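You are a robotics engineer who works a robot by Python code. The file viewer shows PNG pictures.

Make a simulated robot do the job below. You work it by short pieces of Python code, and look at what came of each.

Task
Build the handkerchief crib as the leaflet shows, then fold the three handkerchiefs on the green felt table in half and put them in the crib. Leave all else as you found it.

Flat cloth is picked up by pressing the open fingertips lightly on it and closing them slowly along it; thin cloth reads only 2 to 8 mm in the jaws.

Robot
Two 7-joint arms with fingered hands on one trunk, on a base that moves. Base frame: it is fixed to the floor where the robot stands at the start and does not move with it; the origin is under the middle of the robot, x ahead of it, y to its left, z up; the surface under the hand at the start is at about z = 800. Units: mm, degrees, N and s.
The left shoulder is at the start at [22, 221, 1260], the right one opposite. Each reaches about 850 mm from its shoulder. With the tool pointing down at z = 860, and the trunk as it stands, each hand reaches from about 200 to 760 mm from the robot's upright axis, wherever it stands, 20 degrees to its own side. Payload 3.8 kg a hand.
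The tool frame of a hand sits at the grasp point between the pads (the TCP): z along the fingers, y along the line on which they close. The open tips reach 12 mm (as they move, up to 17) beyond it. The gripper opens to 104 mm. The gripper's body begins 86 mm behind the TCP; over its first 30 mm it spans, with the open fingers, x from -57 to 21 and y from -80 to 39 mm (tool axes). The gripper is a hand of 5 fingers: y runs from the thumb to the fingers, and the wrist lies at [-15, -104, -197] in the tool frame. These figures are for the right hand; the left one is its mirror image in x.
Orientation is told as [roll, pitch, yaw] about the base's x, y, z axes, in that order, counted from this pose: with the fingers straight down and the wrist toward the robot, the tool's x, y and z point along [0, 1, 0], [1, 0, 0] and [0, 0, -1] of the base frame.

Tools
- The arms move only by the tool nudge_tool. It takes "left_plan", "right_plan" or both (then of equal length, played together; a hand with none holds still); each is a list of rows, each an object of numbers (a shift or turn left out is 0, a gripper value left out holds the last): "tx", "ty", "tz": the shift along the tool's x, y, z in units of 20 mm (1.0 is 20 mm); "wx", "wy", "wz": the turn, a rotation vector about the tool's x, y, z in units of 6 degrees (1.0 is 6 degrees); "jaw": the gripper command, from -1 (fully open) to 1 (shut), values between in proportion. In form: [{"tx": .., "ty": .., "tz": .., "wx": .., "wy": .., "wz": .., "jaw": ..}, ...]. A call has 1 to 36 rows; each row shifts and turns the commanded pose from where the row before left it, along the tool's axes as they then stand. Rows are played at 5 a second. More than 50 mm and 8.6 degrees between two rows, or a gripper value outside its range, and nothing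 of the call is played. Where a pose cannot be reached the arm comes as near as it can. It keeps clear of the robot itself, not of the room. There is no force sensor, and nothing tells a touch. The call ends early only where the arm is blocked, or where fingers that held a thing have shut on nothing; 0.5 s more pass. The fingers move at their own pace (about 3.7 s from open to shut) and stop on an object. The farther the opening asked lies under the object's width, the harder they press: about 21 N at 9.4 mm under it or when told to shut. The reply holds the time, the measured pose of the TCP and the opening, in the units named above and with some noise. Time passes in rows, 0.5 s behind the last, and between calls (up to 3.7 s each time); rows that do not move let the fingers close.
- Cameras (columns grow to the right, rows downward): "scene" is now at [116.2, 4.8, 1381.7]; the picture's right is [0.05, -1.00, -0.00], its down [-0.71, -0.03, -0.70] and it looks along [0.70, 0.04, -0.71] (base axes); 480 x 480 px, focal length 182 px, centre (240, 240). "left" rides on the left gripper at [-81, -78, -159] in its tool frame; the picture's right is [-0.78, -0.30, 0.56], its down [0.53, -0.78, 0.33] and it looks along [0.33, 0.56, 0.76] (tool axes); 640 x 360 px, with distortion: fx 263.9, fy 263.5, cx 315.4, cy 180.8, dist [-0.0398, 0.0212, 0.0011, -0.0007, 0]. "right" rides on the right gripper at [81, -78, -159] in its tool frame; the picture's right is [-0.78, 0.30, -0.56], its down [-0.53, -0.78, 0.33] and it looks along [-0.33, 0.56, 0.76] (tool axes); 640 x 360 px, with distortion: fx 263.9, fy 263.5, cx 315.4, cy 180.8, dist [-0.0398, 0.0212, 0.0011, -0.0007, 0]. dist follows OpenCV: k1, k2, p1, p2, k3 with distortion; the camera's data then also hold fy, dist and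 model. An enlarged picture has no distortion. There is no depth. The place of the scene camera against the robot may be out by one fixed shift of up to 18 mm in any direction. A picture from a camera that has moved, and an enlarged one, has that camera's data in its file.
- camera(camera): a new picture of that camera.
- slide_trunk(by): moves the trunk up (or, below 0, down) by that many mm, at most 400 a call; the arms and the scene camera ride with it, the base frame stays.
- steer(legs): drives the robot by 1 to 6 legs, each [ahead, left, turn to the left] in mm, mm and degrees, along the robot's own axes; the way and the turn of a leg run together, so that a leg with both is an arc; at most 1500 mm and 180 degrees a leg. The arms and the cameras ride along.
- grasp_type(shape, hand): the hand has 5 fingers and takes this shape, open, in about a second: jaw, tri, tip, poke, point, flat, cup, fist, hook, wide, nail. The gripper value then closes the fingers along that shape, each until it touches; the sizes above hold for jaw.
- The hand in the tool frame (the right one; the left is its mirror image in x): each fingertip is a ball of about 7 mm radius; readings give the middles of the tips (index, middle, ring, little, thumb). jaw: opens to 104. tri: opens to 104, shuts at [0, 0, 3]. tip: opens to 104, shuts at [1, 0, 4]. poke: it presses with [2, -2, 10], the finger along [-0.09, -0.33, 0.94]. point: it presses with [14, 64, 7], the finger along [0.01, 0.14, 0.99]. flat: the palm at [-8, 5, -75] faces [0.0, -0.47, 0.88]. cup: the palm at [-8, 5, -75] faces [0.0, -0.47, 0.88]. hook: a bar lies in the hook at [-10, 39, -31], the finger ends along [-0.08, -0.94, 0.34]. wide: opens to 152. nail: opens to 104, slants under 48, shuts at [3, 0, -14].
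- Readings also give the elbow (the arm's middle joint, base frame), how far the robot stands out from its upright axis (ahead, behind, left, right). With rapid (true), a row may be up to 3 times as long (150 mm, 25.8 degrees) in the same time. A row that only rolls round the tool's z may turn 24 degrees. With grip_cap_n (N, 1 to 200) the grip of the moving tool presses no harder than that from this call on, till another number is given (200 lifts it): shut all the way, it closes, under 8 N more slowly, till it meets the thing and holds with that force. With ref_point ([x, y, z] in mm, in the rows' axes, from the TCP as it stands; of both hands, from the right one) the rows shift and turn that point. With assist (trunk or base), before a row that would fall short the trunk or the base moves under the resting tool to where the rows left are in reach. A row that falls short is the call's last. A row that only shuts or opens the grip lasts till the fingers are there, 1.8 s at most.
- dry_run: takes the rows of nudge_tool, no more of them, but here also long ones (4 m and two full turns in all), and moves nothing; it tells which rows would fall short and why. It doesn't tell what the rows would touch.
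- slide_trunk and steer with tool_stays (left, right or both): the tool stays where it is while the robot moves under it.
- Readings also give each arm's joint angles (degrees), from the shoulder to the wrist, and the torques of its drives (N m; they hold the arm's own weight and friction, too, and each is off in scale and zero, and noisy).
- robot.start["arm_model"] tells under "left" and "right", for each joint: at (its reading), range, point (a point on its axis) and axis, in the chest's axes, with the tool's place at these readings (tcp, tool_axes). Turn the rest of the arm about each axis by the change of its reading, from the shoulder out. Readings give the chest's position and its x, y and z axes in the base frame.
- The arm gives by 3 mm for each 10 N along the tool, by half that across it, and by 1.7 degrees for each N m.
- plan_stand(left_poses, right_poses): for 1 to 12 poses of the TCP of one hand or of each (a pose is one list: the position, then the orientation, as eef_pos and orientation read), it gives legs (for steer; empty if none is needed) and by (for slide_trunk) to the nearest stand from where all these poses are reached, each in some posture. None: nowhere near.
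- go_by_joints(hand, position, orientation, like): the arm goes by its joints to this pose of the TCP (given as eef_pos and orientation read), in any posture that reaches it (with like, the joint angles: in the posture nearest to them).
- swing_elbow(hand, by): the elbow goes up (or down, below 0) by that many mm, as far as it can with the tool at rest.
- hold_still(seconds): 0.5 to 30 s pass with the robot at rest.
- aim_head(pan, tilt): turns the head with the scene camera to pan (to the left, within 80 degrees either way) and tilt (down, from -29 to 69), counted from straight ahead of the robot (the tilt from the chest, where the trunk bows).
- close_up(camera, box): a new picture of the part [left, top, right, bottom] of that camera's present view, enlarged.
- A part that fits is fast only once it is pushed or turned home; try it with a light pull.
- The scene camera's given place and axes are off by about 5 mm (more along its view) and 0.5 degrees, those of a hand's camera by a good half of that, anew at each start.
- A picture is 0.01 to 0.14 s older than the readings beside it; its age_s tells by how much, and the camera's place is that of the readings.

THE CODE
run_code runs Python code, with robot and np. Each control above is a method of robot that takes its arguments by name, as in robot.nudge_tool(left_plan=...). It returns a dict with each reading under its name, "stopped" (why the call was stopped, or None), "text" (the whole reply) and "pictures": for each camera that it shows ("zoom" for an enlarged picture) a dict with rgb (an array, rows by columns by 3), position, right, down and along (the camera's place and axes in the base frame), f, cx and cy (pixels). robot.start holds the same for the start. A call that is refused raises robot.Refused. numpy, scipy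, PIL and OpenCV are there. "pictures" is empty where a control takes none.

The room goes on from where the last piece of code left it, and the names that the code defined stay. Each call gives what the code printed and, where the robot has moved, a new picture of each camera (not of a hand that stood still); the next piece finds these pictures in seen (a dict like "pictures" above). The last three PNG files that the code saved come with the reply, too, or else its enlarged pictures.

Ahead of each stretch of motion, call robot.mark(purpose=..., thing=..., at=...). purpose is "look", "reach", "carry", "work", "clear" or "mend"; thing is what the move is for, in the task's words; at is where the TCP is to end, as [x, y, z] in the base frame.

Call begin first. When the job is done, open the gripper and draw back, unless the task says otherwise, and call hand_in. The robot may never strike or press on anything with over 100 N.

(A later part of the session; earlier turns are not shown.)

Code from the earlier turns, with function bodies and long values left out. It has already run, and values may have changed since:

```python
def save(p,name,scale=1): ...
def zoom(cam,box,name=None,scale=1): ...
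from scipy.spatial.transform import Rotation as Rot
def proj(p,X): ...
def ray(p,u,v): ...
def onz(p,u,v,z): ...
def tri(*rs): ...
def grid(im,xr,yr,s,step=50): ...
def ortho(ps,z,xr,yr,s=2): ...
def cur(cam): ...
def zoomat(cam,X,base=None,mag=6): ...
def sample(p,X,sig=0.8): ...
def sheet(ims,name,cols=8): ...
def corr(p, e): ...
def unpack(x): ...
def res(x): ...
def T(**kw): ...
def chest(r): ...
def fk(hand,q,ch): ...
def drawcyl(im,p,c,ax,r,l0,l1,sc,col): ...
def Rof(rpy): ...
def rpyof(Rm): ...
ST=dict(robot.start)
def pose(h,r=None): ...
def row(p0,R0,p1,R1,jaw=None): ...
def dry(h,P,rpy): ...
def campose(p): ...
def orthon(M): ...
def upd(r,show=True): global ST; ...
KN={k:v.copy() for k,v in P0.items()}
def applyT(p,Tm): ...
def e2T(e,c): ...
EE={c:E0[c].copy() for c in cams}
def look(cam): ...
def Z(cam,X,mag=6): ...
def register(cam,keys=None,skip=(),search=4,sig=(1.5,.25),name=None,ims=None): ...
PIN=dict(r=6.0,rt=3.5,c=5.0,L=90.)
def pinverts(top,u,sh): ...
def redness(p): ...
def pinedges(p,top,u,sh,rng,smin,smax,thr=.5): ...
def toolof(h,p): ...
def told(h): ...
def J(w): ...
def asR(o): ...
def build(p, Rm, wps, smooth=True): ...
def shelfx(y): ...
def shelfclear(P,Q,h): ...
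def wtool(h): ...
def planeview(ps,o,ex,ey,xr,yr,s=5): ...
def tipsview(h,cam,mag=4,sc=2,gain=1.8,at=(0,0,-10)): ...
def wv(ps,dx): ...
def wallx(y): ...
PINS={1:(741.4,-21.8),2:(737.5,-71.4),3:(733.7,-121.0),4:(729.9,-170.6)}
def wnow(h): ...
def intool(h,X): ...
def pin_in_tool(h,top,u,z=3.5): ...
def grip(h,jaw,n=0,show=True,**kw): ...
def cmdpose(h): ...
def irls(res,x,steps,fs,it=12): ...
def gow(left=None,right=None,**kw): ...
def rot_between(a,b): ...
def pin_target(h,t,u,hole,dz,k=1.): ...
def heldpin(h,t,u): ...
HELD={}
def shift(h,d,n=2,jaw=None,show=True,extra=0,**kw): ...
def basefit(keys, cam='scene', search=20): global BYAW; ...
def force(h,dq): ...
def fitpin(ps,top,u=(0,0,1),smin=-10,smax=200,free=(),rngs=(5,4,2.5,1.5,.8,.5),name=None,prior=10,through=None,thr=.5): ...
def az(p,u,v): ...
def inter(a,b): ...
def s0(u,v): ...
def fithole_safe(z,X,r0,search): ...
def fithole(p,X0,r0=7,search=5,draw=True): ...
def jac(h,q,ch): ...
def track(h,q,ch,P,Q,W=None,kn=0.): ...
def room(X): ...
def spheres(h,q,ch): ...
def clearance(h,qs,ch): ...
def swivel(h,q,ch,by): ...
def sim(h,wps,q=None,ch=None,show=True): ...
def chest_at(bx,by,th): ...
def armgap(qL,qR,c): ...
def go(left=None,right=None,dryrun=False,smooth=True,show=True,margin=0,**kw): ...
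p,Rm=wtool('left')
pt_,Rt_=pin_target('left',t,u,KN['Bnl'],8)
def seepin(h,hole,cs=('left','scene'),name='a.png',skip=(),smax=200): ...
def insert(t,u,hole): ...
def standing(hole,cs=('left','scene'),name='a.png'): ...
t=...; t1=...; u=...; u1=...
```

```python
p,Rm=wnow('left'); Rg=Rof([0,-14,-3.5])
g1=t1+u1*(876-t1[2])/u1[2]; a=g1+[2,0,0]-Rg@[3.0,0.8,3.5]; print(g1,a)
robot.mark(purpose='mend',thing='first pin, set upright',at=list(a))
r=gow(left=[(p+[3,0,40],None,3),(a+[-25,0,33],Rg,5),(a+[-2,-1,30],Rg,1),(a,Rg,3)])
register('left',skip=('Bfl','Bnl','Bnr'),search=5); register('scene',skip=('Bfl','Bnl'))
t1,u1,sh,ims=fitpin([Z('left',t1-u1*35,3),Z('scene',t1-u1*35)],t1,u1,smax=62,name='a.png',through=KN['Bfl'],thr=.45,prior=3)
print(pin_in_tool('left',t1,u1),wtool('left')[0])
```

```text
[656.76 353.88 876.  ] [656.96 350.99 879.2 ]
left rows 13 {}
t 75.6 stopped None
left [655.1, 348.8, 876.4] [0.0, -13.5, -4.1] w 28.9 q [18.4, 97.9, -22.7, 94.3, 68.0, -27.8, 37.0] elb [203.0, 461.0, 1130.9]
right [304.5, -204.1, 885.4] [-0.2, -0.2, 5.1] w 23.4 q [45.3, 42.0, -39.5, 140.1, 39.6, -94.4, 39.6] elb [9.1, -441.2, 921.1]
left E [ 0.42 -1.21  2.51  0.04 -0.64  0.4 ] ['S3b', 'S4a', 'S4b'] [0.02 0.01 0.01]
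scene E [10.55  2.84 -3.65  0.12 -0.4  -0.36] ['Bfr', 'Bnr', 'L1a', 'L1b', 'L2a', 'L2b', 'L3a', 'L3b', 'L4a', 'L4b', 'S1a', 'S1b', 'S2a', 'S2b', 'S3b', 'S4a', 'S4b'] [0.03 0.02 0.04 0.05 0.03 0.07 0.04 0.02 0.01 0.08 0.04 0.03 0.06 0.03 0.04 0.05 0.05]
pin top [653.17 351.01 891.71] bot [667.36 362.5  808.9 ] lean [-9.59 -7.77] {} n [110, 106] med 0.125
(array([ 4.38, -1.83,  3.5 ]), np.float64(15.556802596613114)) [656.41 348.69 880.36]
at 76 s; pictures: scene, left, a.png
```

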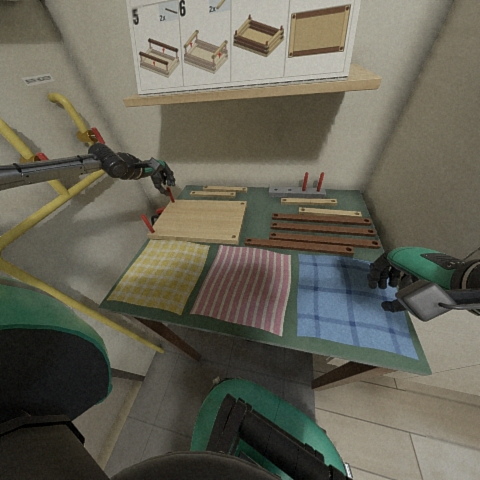

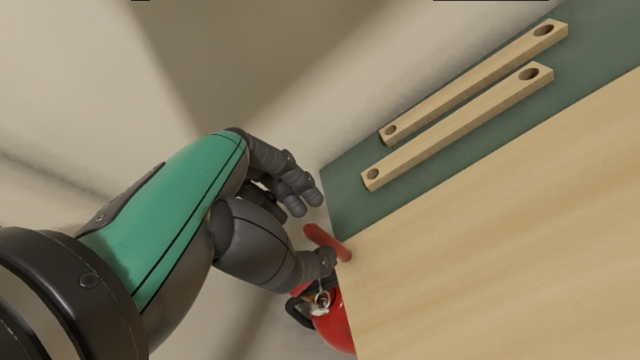

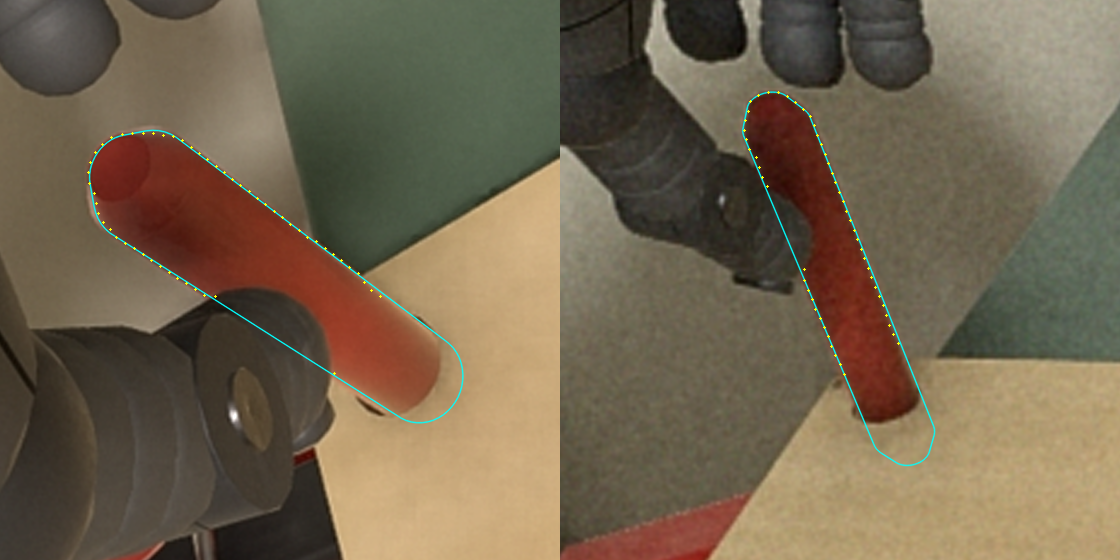

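```python
r=grip('left',1,show=False,grip_cap_n=4); print(ST['left_gripper_width'],ST['left_fingertips'])
look('left'); look('scene')
t1,u1,sh,ims=fitpin([Z('left',t1-u1*35,3),Z('scene',t1-u1*35)],t1,u1,smax=62,through=KN['Bfl'],thr=.45,prior=3,rngs=(4,2.5,1.5,.8,.5))
p,Rm=wtool('left'); D=rot_between(u1,[0,0,1]); gp=t1-u1*15
Dk=Rot.from_rotvec(.6*Rot.from_matrix(D).as_rotvec()).as_matrix()
a=KN['Bfl']+[0,0,69.8-15-1.2]+Dk@(p-gp); print(p,a,rpyof(Dk@Rm))
r=gow(left=[(a,Dk@Rm,3)],show=False)
register('left',skip=('Bfl','Bnl','Bnr'),search=5); t1,u1=standing('Bfl')
print(told('left')[0]-cmdpose('left')[0])
```

```text
2.0 [[-5.5, 4.4, 3.9], [11.5, 9.9, 3.5], [28.1, 0.7, -0.6], [42.5, 2.5, -11.5], [-0.2, -9.0, 3.0]]
pin top [656.36 353.   893.84] bot [666.89 361.74 810.15] lean [-7.11 -5.91] {} n [77, 81] med 0.111
[656.31 348.76 880.59] [662.95 355.45 877.85] [ -3.8  -10.07  -2.89]
left E [-0.57 -1.53  3.05  0.03 -0.57  0.38] ['S3b', 'S4a', 'S4b'] [0.01 0.01 0.  ]
pin top [681.12 373.43 873.22] bot [655.55 355.   794.49] lean [17.28 12.45] {} n [107, 87] med 0.14
[-0.16  0.34  1.08]
at 78 s; pictures: scene, left, a.png
```

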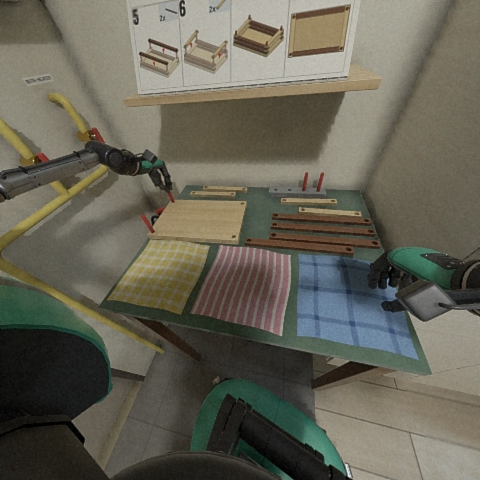

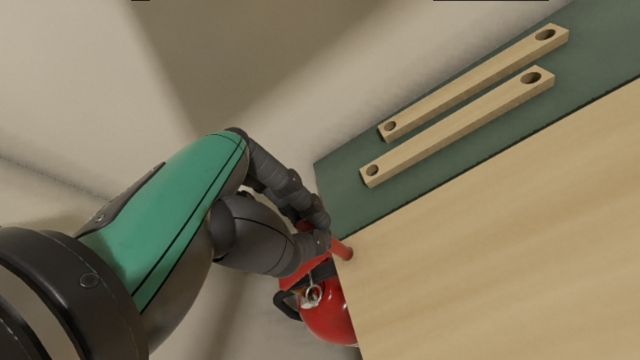

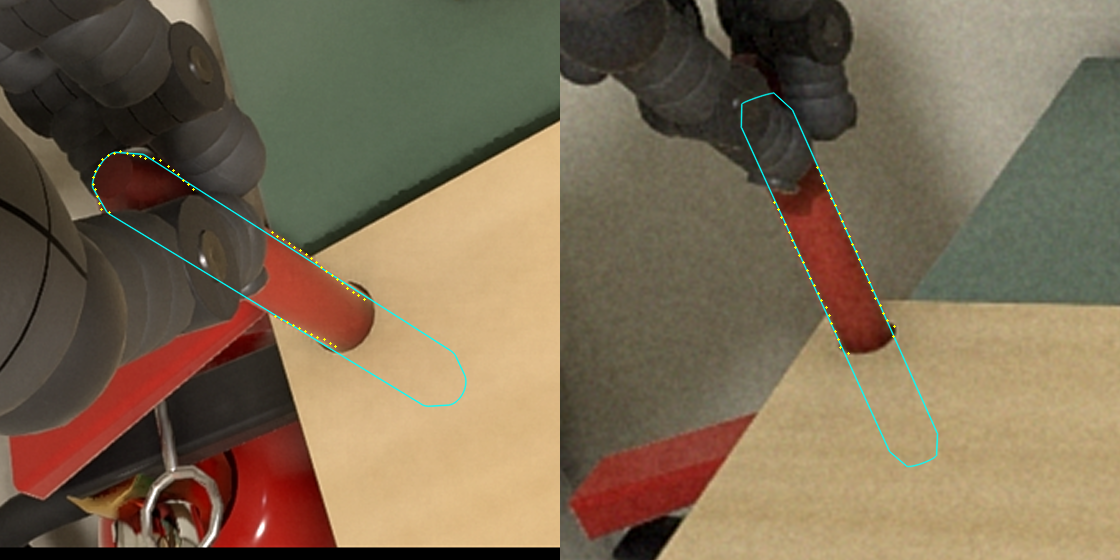

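```python
def standing(hole,cs=('left','scene'),name='a.png',X0=None,ims=None):
    X=KN[hole]+[0,0,69.6] if X0 is None else X0
    for c in cs: look(c)
    ps=[Z(c,X-[0,0,35],3 if c=='left' else 6) for c in cs]
    t,u,sh,im=fitpin([q for q in ps if q is not None],X,X-KN[hole],smax=62,name=name,through=KN[hole],thr=.45,prior=np.array([4,4,.03]),rngs=(9,6,4,2.5,1.5,.8,.5))
    if ims is not None: ims+=im
    return t,u
t1,u1=standing('Bfl'); print(pin_in_tool('left',t1,u1),ST['left_fingertips'])
```

```text
pin top [664.46 362.3  891.8 ] bot [664.32 361.09 807.01] lean [0.09 0.81] {} n [69, 70] med 0.1
(array([7.55, 2.06, 3.5 ]), np.float64(16.479947515672084)) [[-5.7, 1.9, 3.9], [11.5, 9.9, 3.5], [28.1, 0.7, -0.6], [42.2, 3.0, -12.8], [-0.2, -9.0, 3.0]]
at 78 s; pictures: a.png
```

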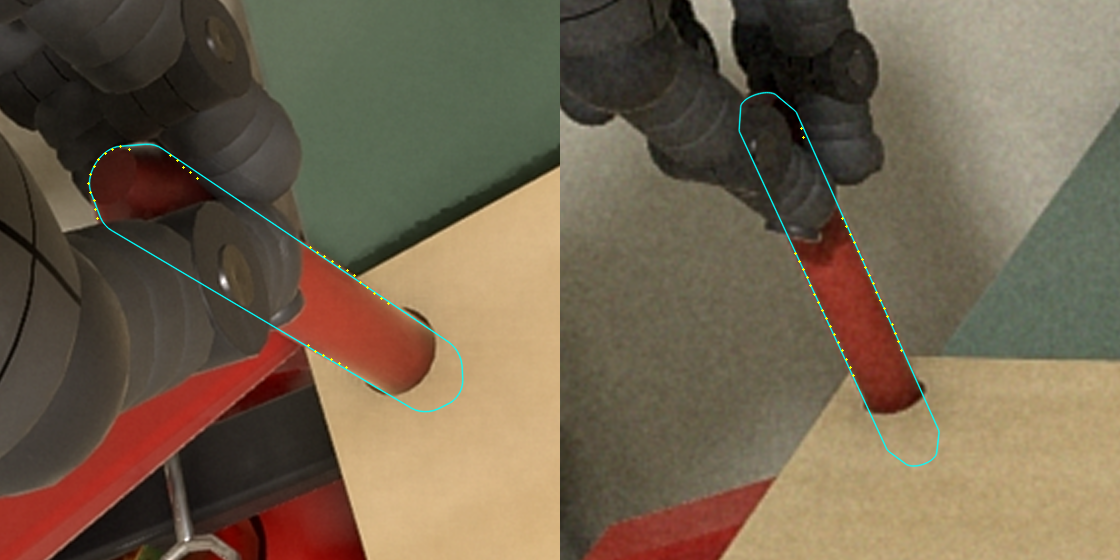

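```python
robot.mark(purpose='clear',thing='first pin',at=[665,330,905])
r=grip('left',J(26),show=False)
robot.mark(purpose='reach',thing='third pin of the crib',at=[731,-124,868])
Rg=Rof([0,-16,-4.3]); tg=np.r_[PINS[3],865]-Rg@[3.0,1.6,3.5]
p,Rm=wnow('left')
r=gow(left=[(p+[2,0,27],None,2),(p+[8,-60,28],Rof([0,-14,-4]),2),([712,0,880],Rg,9),(tg+[-1,30,1],Rg,4)])
EE['left']=np.array([1.3,2.6,.5,.1,-.3,.5])
register('left',skip=('Bfl','Bnl','Bnr'),search=6,sig=(2.5,.3)); register('scene',skip=('Bfl','Bnl'))
print(wtool('left')[0],tg,ST['left_fingertips']); ims=[]
standing('Bfl',cs=('scene',),name=None,ims=ims); standing('Bnl',cs=('scene',),name=None,ims=ims); sheet(ims,'a.png')
```

```text
left rows 18 {'shelf': (45, 'wrist', 9), 'leftwall': (59, 'elbow', 0)}
t 83.8 stopped None
left [731.5, -92.7, 866.4] [-0.3, -15.6, -4.5] w 24.6 q [70.8, 14.7, -42.8, 60.5, 7.9, -64.6, 47.0] elb [343.8, 159.1, 973.0]
right [304.6, -204.0, 885.4] [-0.2, -0.2, 5.1] w 23.4 q [45.1, 42.0, -39.6, 140.0, 39.5, -94.2, 39.5] elb [8.0, -441.0, 921.7]
left E [ 0.99  2.53  1.21 -0.05 -0.17  0.48] ['S2a', 'S2b', 'S4b'] [0.01 0.   0.01]
scene E [10.49  2.6  -3.62  0.14 -0.4  -0.34] ['Bfr', 'Bnr', 'L1a', 'L1b', 'L2a', 'L2b', 'L3a', 'L3b', 'L4a', 'L4b', 'S1a', 'S1b', 'S2a', 'S2b', 'S4a'] [0.03 0.05 0.06 0.05 0.01 0.12 0.01 0.05 0.02 0.09 0.01 0.04 0.04 0.04 0.05]
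[731.96 -89.28 867.75] [ 730.98 -123.8   867.92] [[-6.1, 20.6, 3.5], [11.2, 19.7, 3.7], [27.7, 21.5, -0.2], [42.7, 23.1, -12.4], [0.1, -21.9, 3.1]]
pin top [665.49 361.75 891.8 ] bot [664.38 361.02 807.01] lean [0.75 0.5 ] {} n [139] med 0.053
pin top [504.49 367.87 891.8 ] bot [503.73 367.31 807.01] lean [0.51 0.38] {} n [109] med 0.028
at 84 s; pictures: scene, left, a.png
```

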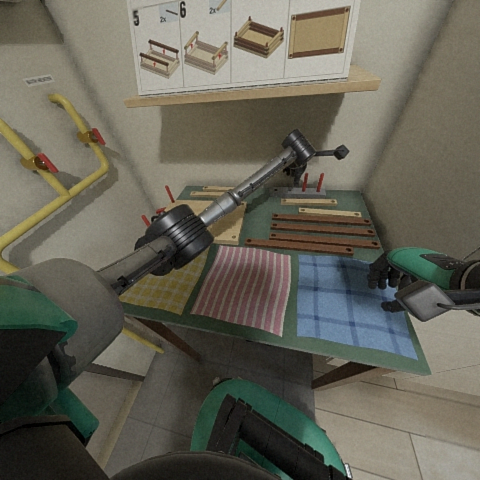

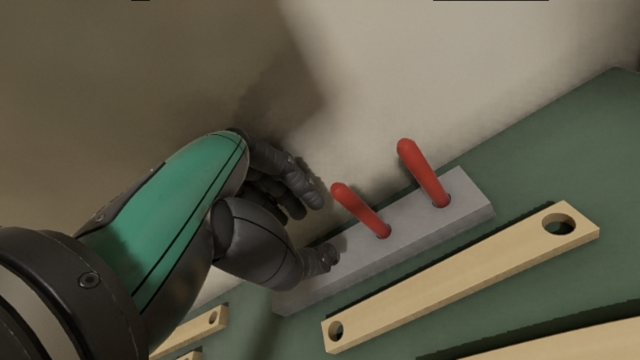

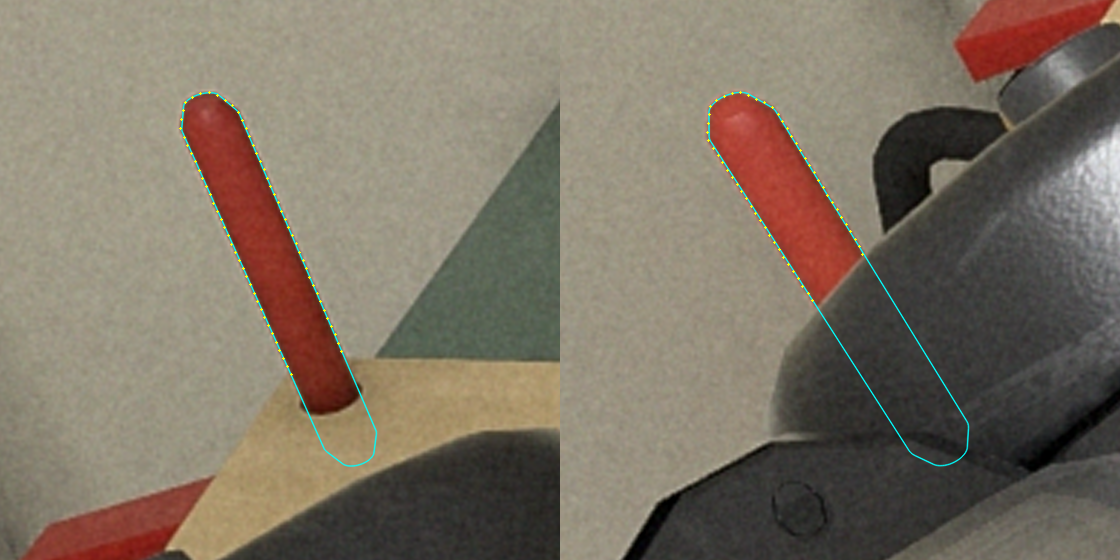

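```python
def take_pin(i,tg):
    r=gow(left=[(tg,Rg,3)],show=False)
    register('left',skip=('Bfl','Bnl','Bnr','Bfr'))
    pp=pin_in_tool('left',np.r_[PINS[i],890.7],[0,0,1])[0]; print('pin in tool',pp)
    assert abs(pp[0]-3.0)<1.5 and abs(pp[1]-1.6)<2.2
    r=grip('left',1,show=False,grip_cap_n=5); print(ST['left_gripper_width'],ST['left_fingertips'])
    pw,Rw=wnow('left'); HELD['left']=(np.array([3.4,7.8,-22.8]),np.array([0,.24,-.97]))
take_pin(3,tg)
p,Rm=wtool('left'); Rp=Rof([0,-14,-4]); a=KN['Bfr']+[0,0,9+84.8]-Rp@HELD['left'][0]
robot.mark(purpose='carry',thing='third pin into the base',at=list(a-[0,0,24]))
r=gow(left=[(p+[0,0,26],None,3),(p+[-14,25,34],None,1),(a+[8,-25,5],Rp,6),(a,Rp,2)])
EE['left']=np.array([1.3,1.,1.5,0,-.4,.5])
t,u=seepin('left','Bfr',skip=('Bfl','Bnl'))
```

```text
left E [ 1.25  2.79  1.2  -0.03 -0.11  0.49] ['S2a', 'S2b', 'S4b'] [0.02 0.01 0.01]
pin in tool [2.34 0.94 3.5 ]
0.0 [[-5.9, 5.7, 3.1], [10.9, 11.4, 4.9], [27.6, 1.5, 0.0], [42.5, 5.0, -11.3], [-1.2, -8.2, 3.3]]
left rows 13 {'shelf': (25, 'wrist', 4)}
t 89.8 stopped None
left [652.3, 88.6, 891.2] [0.4, -13.9, -4.7] w 0.8 q [49.0, 48.0, -29.1, 103.1, 24.4, -74.6, 44.4] elb [290.0, 341.0, 952.9]
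right [304.6, -204.2, 885.3] [-0.2, -0.2, 5.1] w 23.4 q [45.1, 42.1, -39.6, 140.0, 39.5, -94.2, 39.5] elb [8.0, -441.0, 921.7]
left E [ 0.65  1.02  0.48 -0.07 -0.24  0.4 ] ['Bfr', 'L3a', 'L4a', 'S2a', 'S4b'] [0.01 0.03 0.03 0.06 0.05]
scene E [10.53  2.65 -3.64  0.13 -0.4  -0.34] ['Bfr', 'Bnr', 'L1a', 'L1b', 'L2a', 'L2b', 'L3a', 'L3b', 'L4a', 'L4b', 'S1a', 'S1b', 'S2a', 'S2b', 'S3b', 'S4a', 'S4b'] [0.07 0.04 0.07 0.05 0.02 0.1  0.02 0.06 0.01 0.09 0.02 0.04 0.06 0.07 0.19 0.01 0.05]
pin top [660.28  97.57 914.28] bot [658.66  94.22 829.56] lean [1.09 2.26] {} n [167, 101] med 0.113
tool [653.09  90.3  892.01] [  0.39 -14.16  -4.29] held (array([  7.91,  11.87, -19.93]), array([ 0.05,  0.26, -0.96])) tip-hole [ 4.09 -0.79  7.36]
at 90 s; pictures: scene, left, a.png
```

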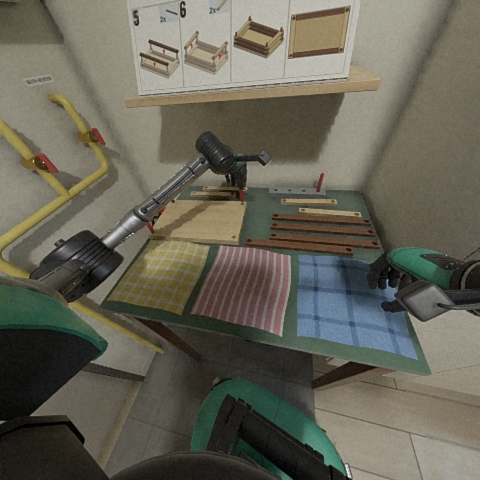

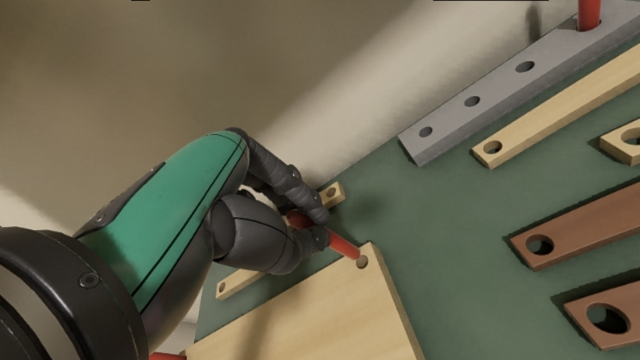

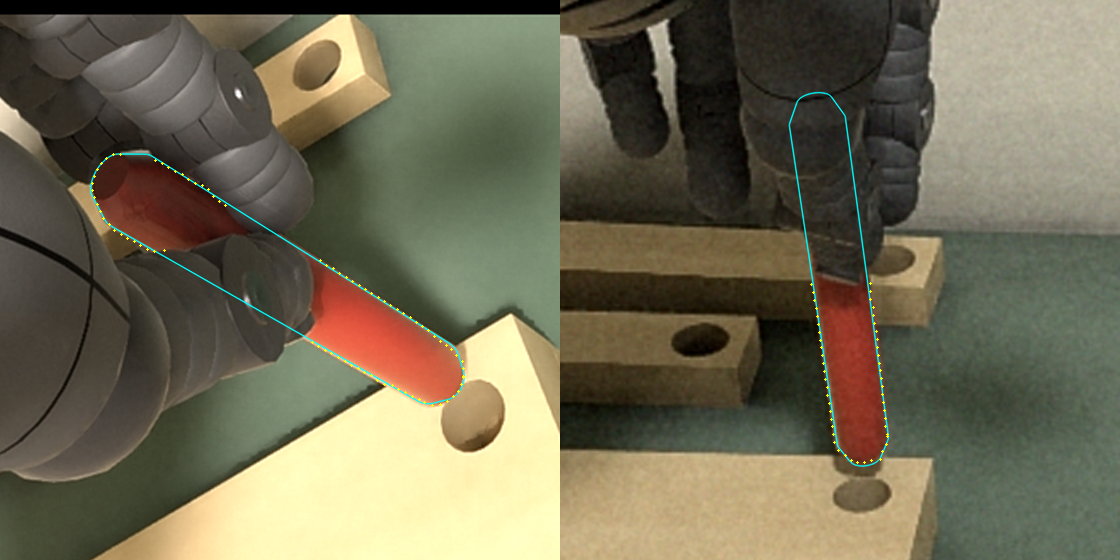

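```python
print(ST['left_fingertips'])
pt_,Rt_=pin_target('left',t,u,KN['Bfr'],2.5)
r=gow(left=[(pt_,Rt_,2)],show=False)
t,u=seepin('left','Bfr',skip=('Bfl','Bnl','Bfr'))
d=t-u*PIN['L']-KN['Bfr']
if np.hypot(d[0],d[1])<2.5 and np.hypot(*u[:2])<.05 and insert(t,u,'Bfr'):
    register('left',skip=('Bfl','Bnl','Bfr')); t,u=standing('Bfr',name='b.png'); print(pin_in_tool('left',t,u))
```

```text
[[-5.9, 5.7, 3.1], [11.0, 10.9, 3.8], [27.6, 1.5, 0.0], [42.5, 5.0, -11.3], [-0.1, -7.3, 2.7]]
drop S4b 1.42
drop L3a 0.46
left E [ 1.49  3.35 -0.72 -0.64 -0.23  0.23] ['L4a', 'S1a', 'S2a', 'S4a'] [0.09 0.14 0.33 0.03]
scene E [10.54  2.71 -3.63  0.13 -0.4  -0.35] ['Bnr', 'L1a', 'L1b', 'L2a', 'L2b', 'L3a', 'L3b', 'L4a', 'L4b', 'S1a', 'S1b', 'S2a', 'S2b', 'S3b', 'S4a'] [0.04 0.07 0.03 0.03 0.08 0.01 0.06 0.02 0.04 0.01 0.04 0.04 0.07 0.16 0.04]
pin top [655.15  95.47 907.21] bot [655.07  95.04 822.41] lean [0.05 0.29] {} n [157, 100] med 0.152
tool [648.63  89.22 884.33] [  1.88 -15.01  -4.8 ] held (array([  7.44,  11.7 , -20.31]), array([ 0.04,  0.26, -0.97])) tip-hole [0.51 0.03 0.21]
yield [ 0.57 -0.39 -0.62] width 0.0 [[-5.9, 5.7, 3.1], [10.7, 12.1, 4.8], [27.6, 1.5, 0.0], [42.5, 5.0, -11.3], [-0.1, -7.3, 2.7]]
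left E [ 1.22  1.15  0.52 -0.05 -0.22  0.38] ['L3a', 'L4a', 'S1a', 'S2a', 'S4b'] [0.02 0.03 0.03 0.02 0.03]
pin top [655.94  95.11 891.8 ] bot [654.54  95.2  807.01] lean [ 0.94 -0.06] {} n [109, 41] med 0.148
(array([7.73, 6.38, 3.5 ]), np.float64(22.733756447406243))
at 93 s; pictures: scene, left, a.png, b.png
```

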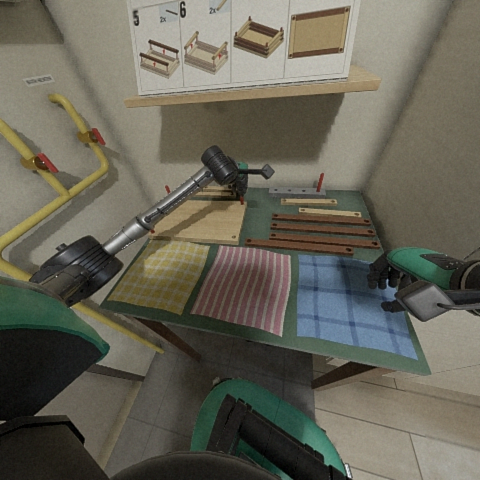

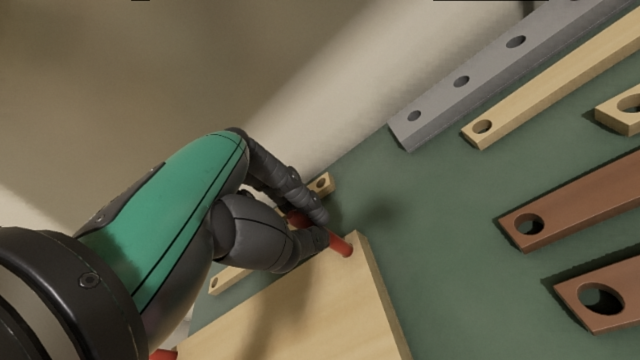

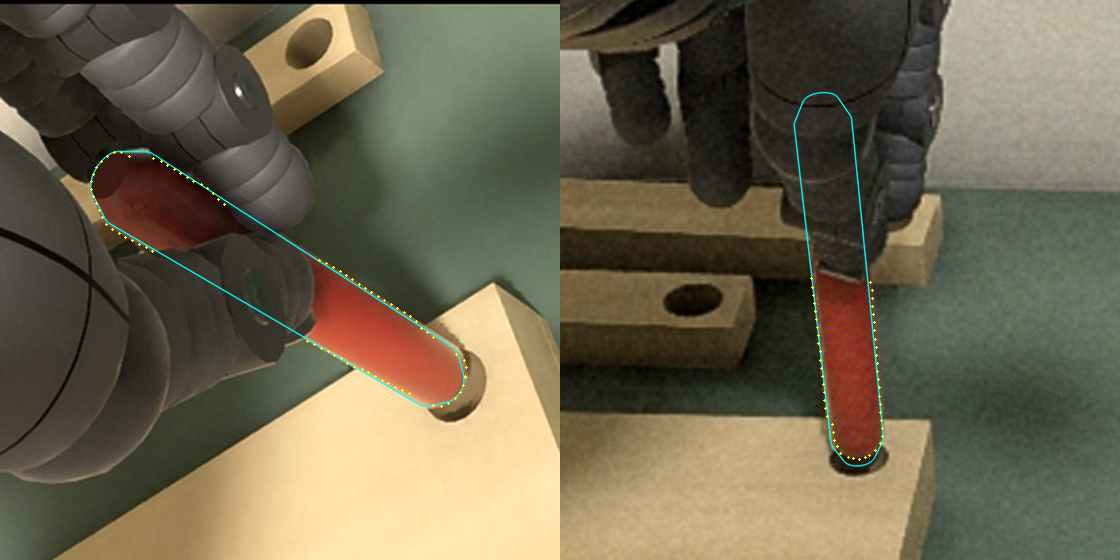

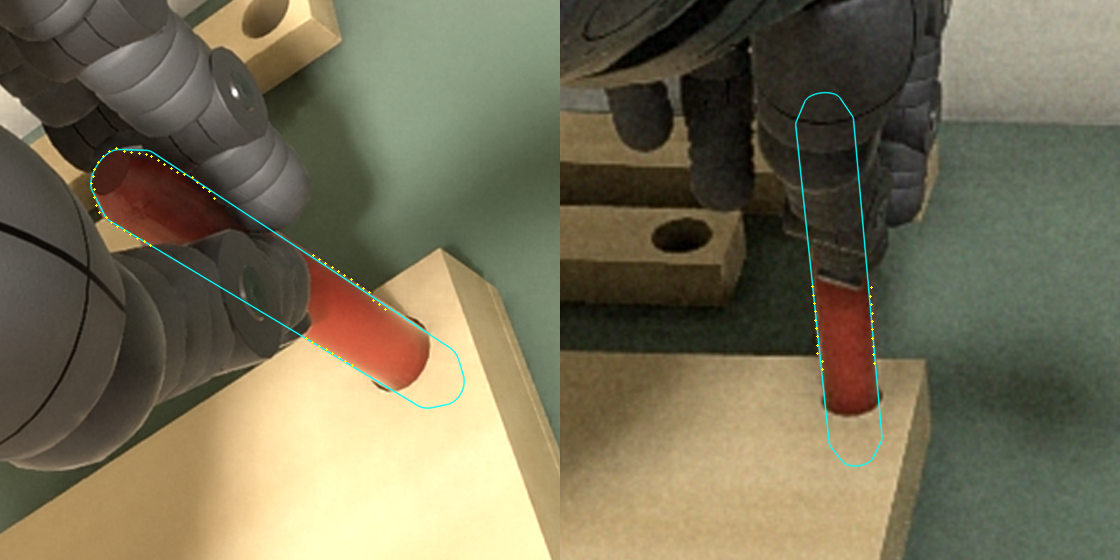

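```python
robot.mark(purpose='clear',thing='third pin',at=[655,50,900])
r=grip('left',J(28),show=False); print(ST['left_fingertips'])
register('left',skip=('Bfl','Bnl','Bfr')); t,u=standing('Bfr',name='b.png'); print(pin_in_tool('left',t,u))
```

```text
[[-5.9, 21.1, 3.3], [12.2, 22.0, 3.9], [28.5, 22.1, 0.0], [42.3, 23.3, -12.4], [0.2, -22.0, 2.8]]
left E [ 1.34  1.08  0.74 -0.01 -0.14  0.37] ['L3a', 'L4a', 'S1a', 'S2a', 'S4b'] [0.02 0.02 0.04 0.04 0.02]
pin top [655.05  96.17 891.8 ] bot [656.43  95.77 807.01] lean [-0.93  0.27] {} n [161, 17] med 0.163
(array([8.64, 6.12, 3.5 ]), np.float64(22.48468635544274))
at 94 s; pictures: scene, left, b.png
```

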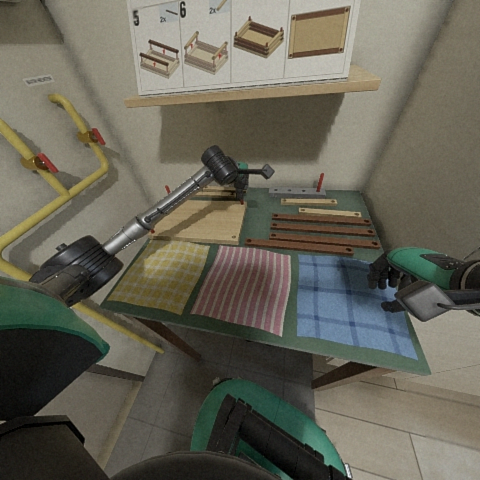

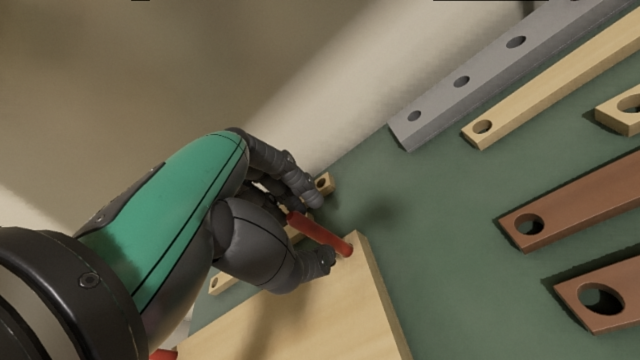

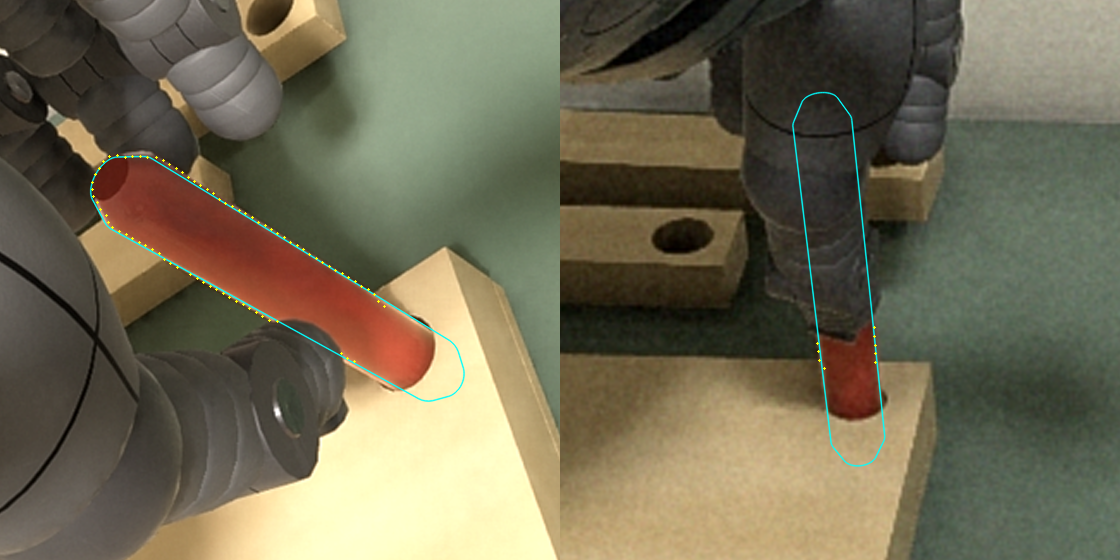

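```python
robot.mark(purpose='reach',thing='fourth pin of the crib',at=[727,-174,868])
Rg=Rof([0,-16,-4.3]); tg=np.r_[PINS[4],865]-Rg@[3.4,1.0,3.5]
p,Rm=wnow('left')
r=gow(left=[(p+[5,0,8],None,1),(p+[7,-3,36],None,2),(p+[18,-60,34],Rg,2),(tg+[-3,50,6],Rg,6,J(25)),(tg+[-1,30,1],Rg,1)])
EE['left']=np.array([1.25,2.8,1.2,0,-.1,.5])
register('left',skip=('Bfl','Bnl','Bnr','Bfr'),search=6,sig=(1.5,.2)); register('scene',skip=('Bfl','Bnl','Bfr','Bnr'))
print(wtool('left')[0],tg,ST['left_fingertips']); ims=[]
print(fithole(Z('scene',KN['Bnr']),KN['Bnr'],6.47)[:2],KN['Bnr'])
standing('Bfr',cs=('scene',),name=None,ims=ims)
X=np.r_[PINS[4],890.7]; t,u,sh,im=fitpin([Z('left',X-[0,0,35],3),Z('scene',X-[0,0,35])],X,smax=62,thr=.45,prior=3); sheet(ims+im,'a.png')
```

```text
left rows 13 {'shelf': (41, 'wrist', 7)}
t 96.9 stopped None
left [725.0, -145.7, 867.3] [0.2, -15.4, -4.7] w 25.4 q [75.3, 5.9, -44.7, 49.9, 4.7, -63.3, 49.4] elb [341.0, 112.1, 991.0]
right [304.6, -204.3, 885.3] [-0.3, -0.2, 5.1] w 23.4 q [45.1, 42.0, -39.7, 140.0, 39.5, -94.2, 39.5] elb [8.0, -441.0, 921.7]
left E [ 1.35  2.87  1.1  -0.01 -0.06  0.49] ['S2a', 'S2b', 'S4b'] [0.01 0.01 0.01]
scene E [10.38  2.64 -3.67  0.13 -0.4  -0.34] ['L1a', 'L1b', 'L2a', 'L2b', 'L3a', 'L3b', 'L4a', 'L4b', 'S1a', 'S1b', 'S2a', 'S2b', 'S3b', 'S4a', 'S4b'] [0.07 0.03 0.01 0.1  0.01 0.06 0.02 0.06 0.03 0.03 0.05 0.07 0.1  0.04 0.14]
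[ 725.78 -141.66  868.69] [ 727.72 -173.85  868.09] [[-6.7, 20.1, 3.4], [11.3, 19.8, 4.6], [28.2, 20.1, 0.2], [43.0, 21.9, -12.2], [-0.3, -19.9, 3.2]]
(array([489.76,  98.1 , 822.2 ]), np.float64(6.695596814894799)) [493.64 101.21 822.2 ]
pin top [654.93  95.59 891.8 ] bot [654.38  95.82 807.  ] lean [ 0.37 -0.16] {} n [67] med 0.045
pin top [ 729.76 -170.45  890.92] bot [ 730.28 -170.79  806.12] lean [-0.35  0.23] {} n [168, 137] med 0.079
at 97 s; pictures: scene, left, a.png
```

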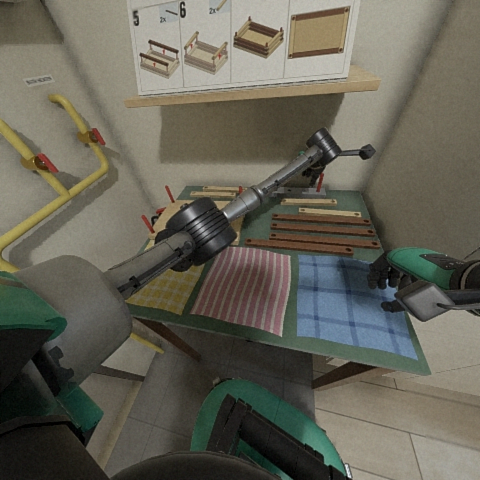

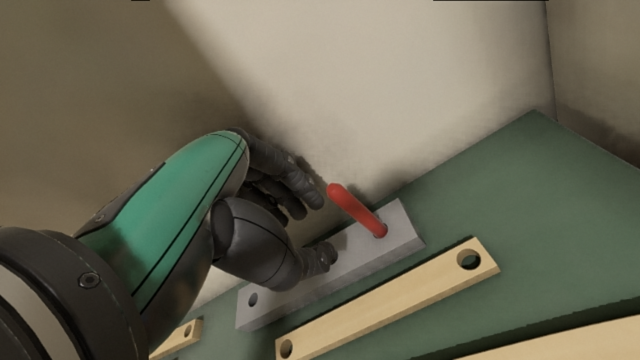

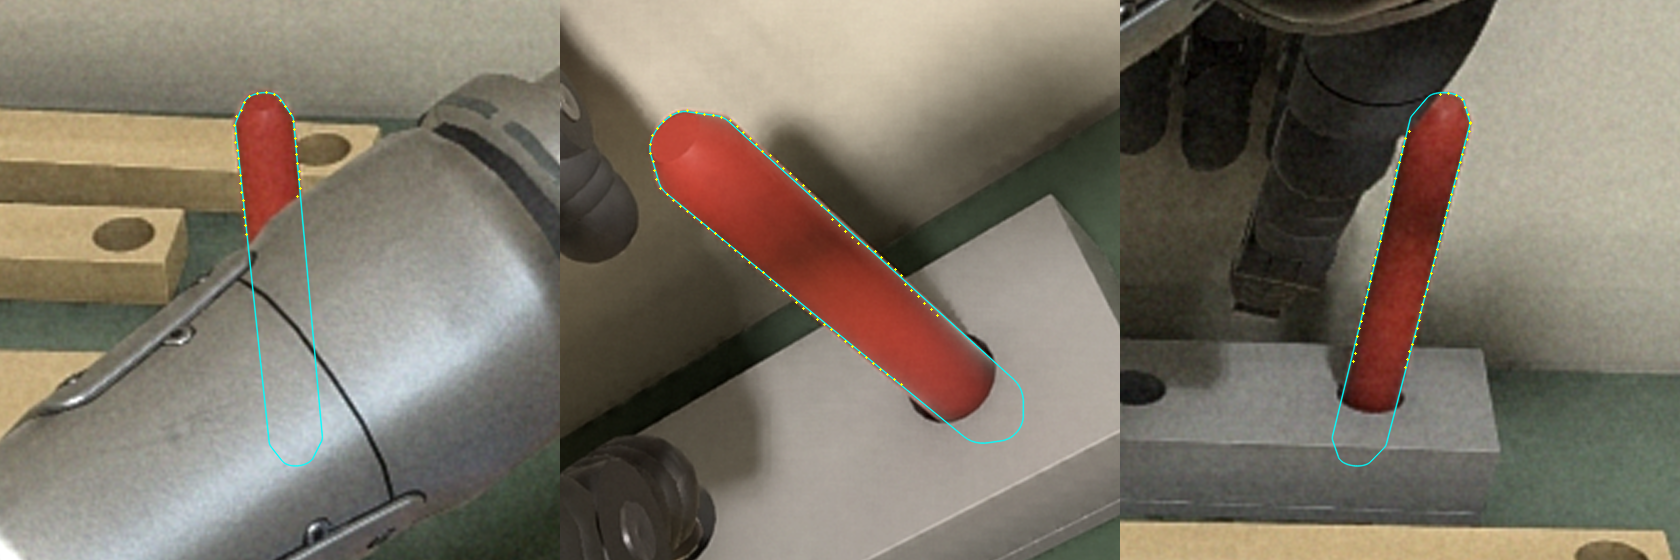

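```python
take_pin(4,tg+[0,-.3,0])
p,Rm=wtool('left'); Rp=Rof([0,-14,-4]); a=KN['Bnr']+[0,0,10+84.8]-Rp@HELD['left'][0]
robot.mark(purpose='carry',thing='fourth pin into the base',at=list(a-[0,0,24]))
r=gow(left=[(p+[0,0,26],None,3),(p+[-20,18,34],None,1),(a+[20,-25,5],Rp,10),(a,Rp,2)])
EE['left']=np.array([1.0,.8,.6,-.05,-.3,.4])
register('scene',skip=('Bfl','Bnl','Bfr','Bnr')); print(fithole(Z('scene',KN['Bnr']),KN['Bnr'],6.47)[:2],KN['Bnr'])
t,u=seepin('left','Bnr',skip=('Bfl','Bnl','Bfr'))
```

```text
left E [ 1.59  2.83  1.22 -0.02 -0.09  0.52] ['S2b', 'S4b'] [0. 0.]
pin in tool [3.27 0.72 3.5 ]
3.1 [[-7.3, 6.5, 4.4], [11.2, 8.0, 4.0], [27.9, 0.9, 1.4], [43.1, 3.2, -12.7], [0.3, -10.6, 2.9]]
left rows 17 {'cupboard': (58, 'cam', 2), 'table': (56, 'elbow', 11), 'shelf': (28, 'wrist', 4)}
t 103.7 stopped None
left [489.2, 92.7, 892.5] [-0.1, -14.0, -4.5] w 2.3 q [24.4, 61.6, -17.6, 139.2, 22.8, -86.4, 62.2] elb [225.2, 412.1, 963.1]
right [304.6, -204.2, 885.3] [-0.2, -0.2, 5.1] w 23.4 q [45.1, 42.0, -39.6, 140.0, 39.6, -94.2, 39.6] elb [9.0, -441.1, 922.1]
scene E [10.52  2.57 -3.52  0.15 -0.39 -0.34] ['L1a', 'L1b', 'L2a', 'L2b', 'L3a', 'L3b', 'L4a', 'L4b', 'S1a', 'S1b', 'S2a', 'S2b', 'S4b'] [0.05 0.04 0.   0.1  0.03 0.03 0.03 0.1  0.02 0.04 0.04 0.06 0.02]
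(array([493.74, 101.27, 822.2 ]), np.float64(6.4716341200124905)) [493.64 101.21 822.2 ]
left E [ 1.72 -0.11 -0.73  0.09 -0.25  0.29] ['Bnr', 'L1a', 'L2a', 'L3a', 'L4a', 'S1a', 'S2a', 'S3b', 'S4b'] [0.04 0.07 0.05 0.04 0.05 0.   0.03 0.04 0.04]
scene E [10.48  2.54 -3.56  0.15 -0.4  -0.33] ['Bnr', 'L1a', 'L1b', 'L2a', 'L2b', 'L3a', 'L3b', 'L4a', 'L4b', 'S1a', 'S1b', 'S2a', 'S2b', 'S4b'] [0.06 0.07 0.05 0.03 0.07 0.03 0.03 0.03 0.05 0.02 0.04 0.02 0.03 0.01]
pin top [495.58  98.51 914.15] bot [493.67  99.15 829.37] lean [ 1.29 -0.44] {} n [179, 112] med 0.251
tool [491.26  93.59 892.48] [  0.06 -14.18  -4.22] held (array([  5.24,   9.13, -20.04]), array([-0.  ,  0.27, -0.96])) tip-hole [ 0.03 -2.05  7.17]
at 104 s; pictures: scene, left, a.png
```

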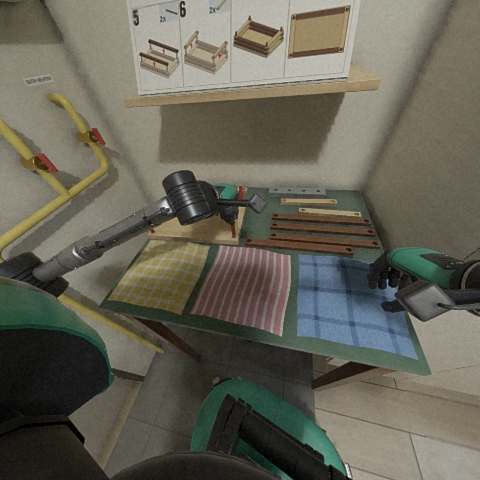

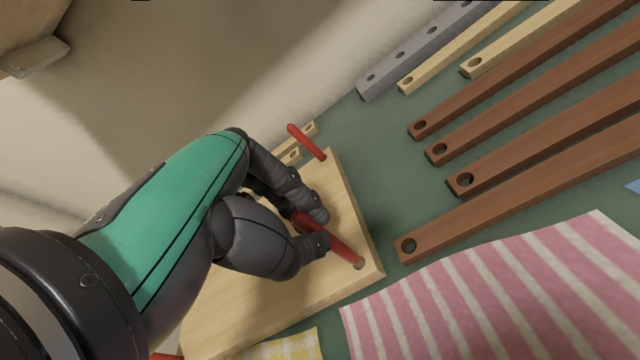

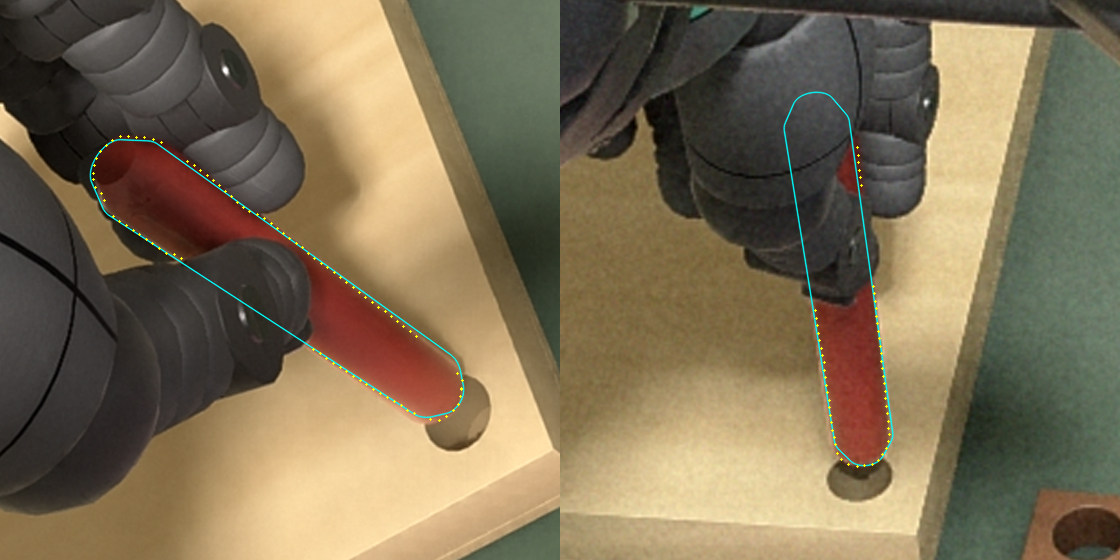

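```python
if insert(t,u,'Bnr'):
    register('left',skip=('Bfl','Bnl','Bfr','Bnr')); t,u=standing('Bnr',name='b.png')
    if np.hypot(*u[:2])<.06:
        robot.mark(purpose='clear',thing='fourth pin',at=[500,60,905])
        r=grip('left',J(30),show=False); print(ST['left_fingertips'])
        register('left',skip=('Bfl','Bnl','Bfr','Bnr')); t,u=standing('Bnr',name='a.png'); print(pin_in_tool('left',t,u))
```

```text
yield [ 0.88 -0.21 -0.4 ] width 2.3 [[-5.9, 6.0, 4.4], [11.2, 8.0, 4.0], [27.7, 0.1, 1.3], [42.2, 2.0, -12.1], [0.7, -12.0, 2.9]]
left E [ 2.08 -0.16 -0.47  0.14 -0.23  0.27] ['L1a', 'L2a', 'L3a', 'L4a', 'S1a', 'S2a', 'S3b', 'S4b'] [0.05 0.03 0.03 0.03 0.01 0.03 0.06 0.05]
pin top [495.57  99.6  891.8 ] bot [493.91 100.83 807.02] lean [ 1.12 -0.83] {} n [135, 41] med 0.236
[[-6.2, 22.3, 3.7], [10.3, 22.4, 4.0], [28.0, 21.7, 0.6], [41.8, 24.3, -11.8], [0.2, -22.9, 3.5]]
left E [ 2.07 -0.21 -0.54  0.15 -0.24  0.26] ['L1a', 'L2a', 'L3a', 'L4a', 'S1a', 'S2a', 'S3b', 'S4b'] [0.04 0.02 0.03 0.02 0.02 0.01 0.09 0.08]
pin top [494.27 101.52 891.8 ] bot [492.62 101.61 807.01] lean [ 1.12 -0.06] {} n [148, 31] med 0.059
(array([6.34, 0.6 , 3.5 ]), np.float64(25.47684921921785))
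at 107 s; pictures: scene, left, b.png, a.png
```

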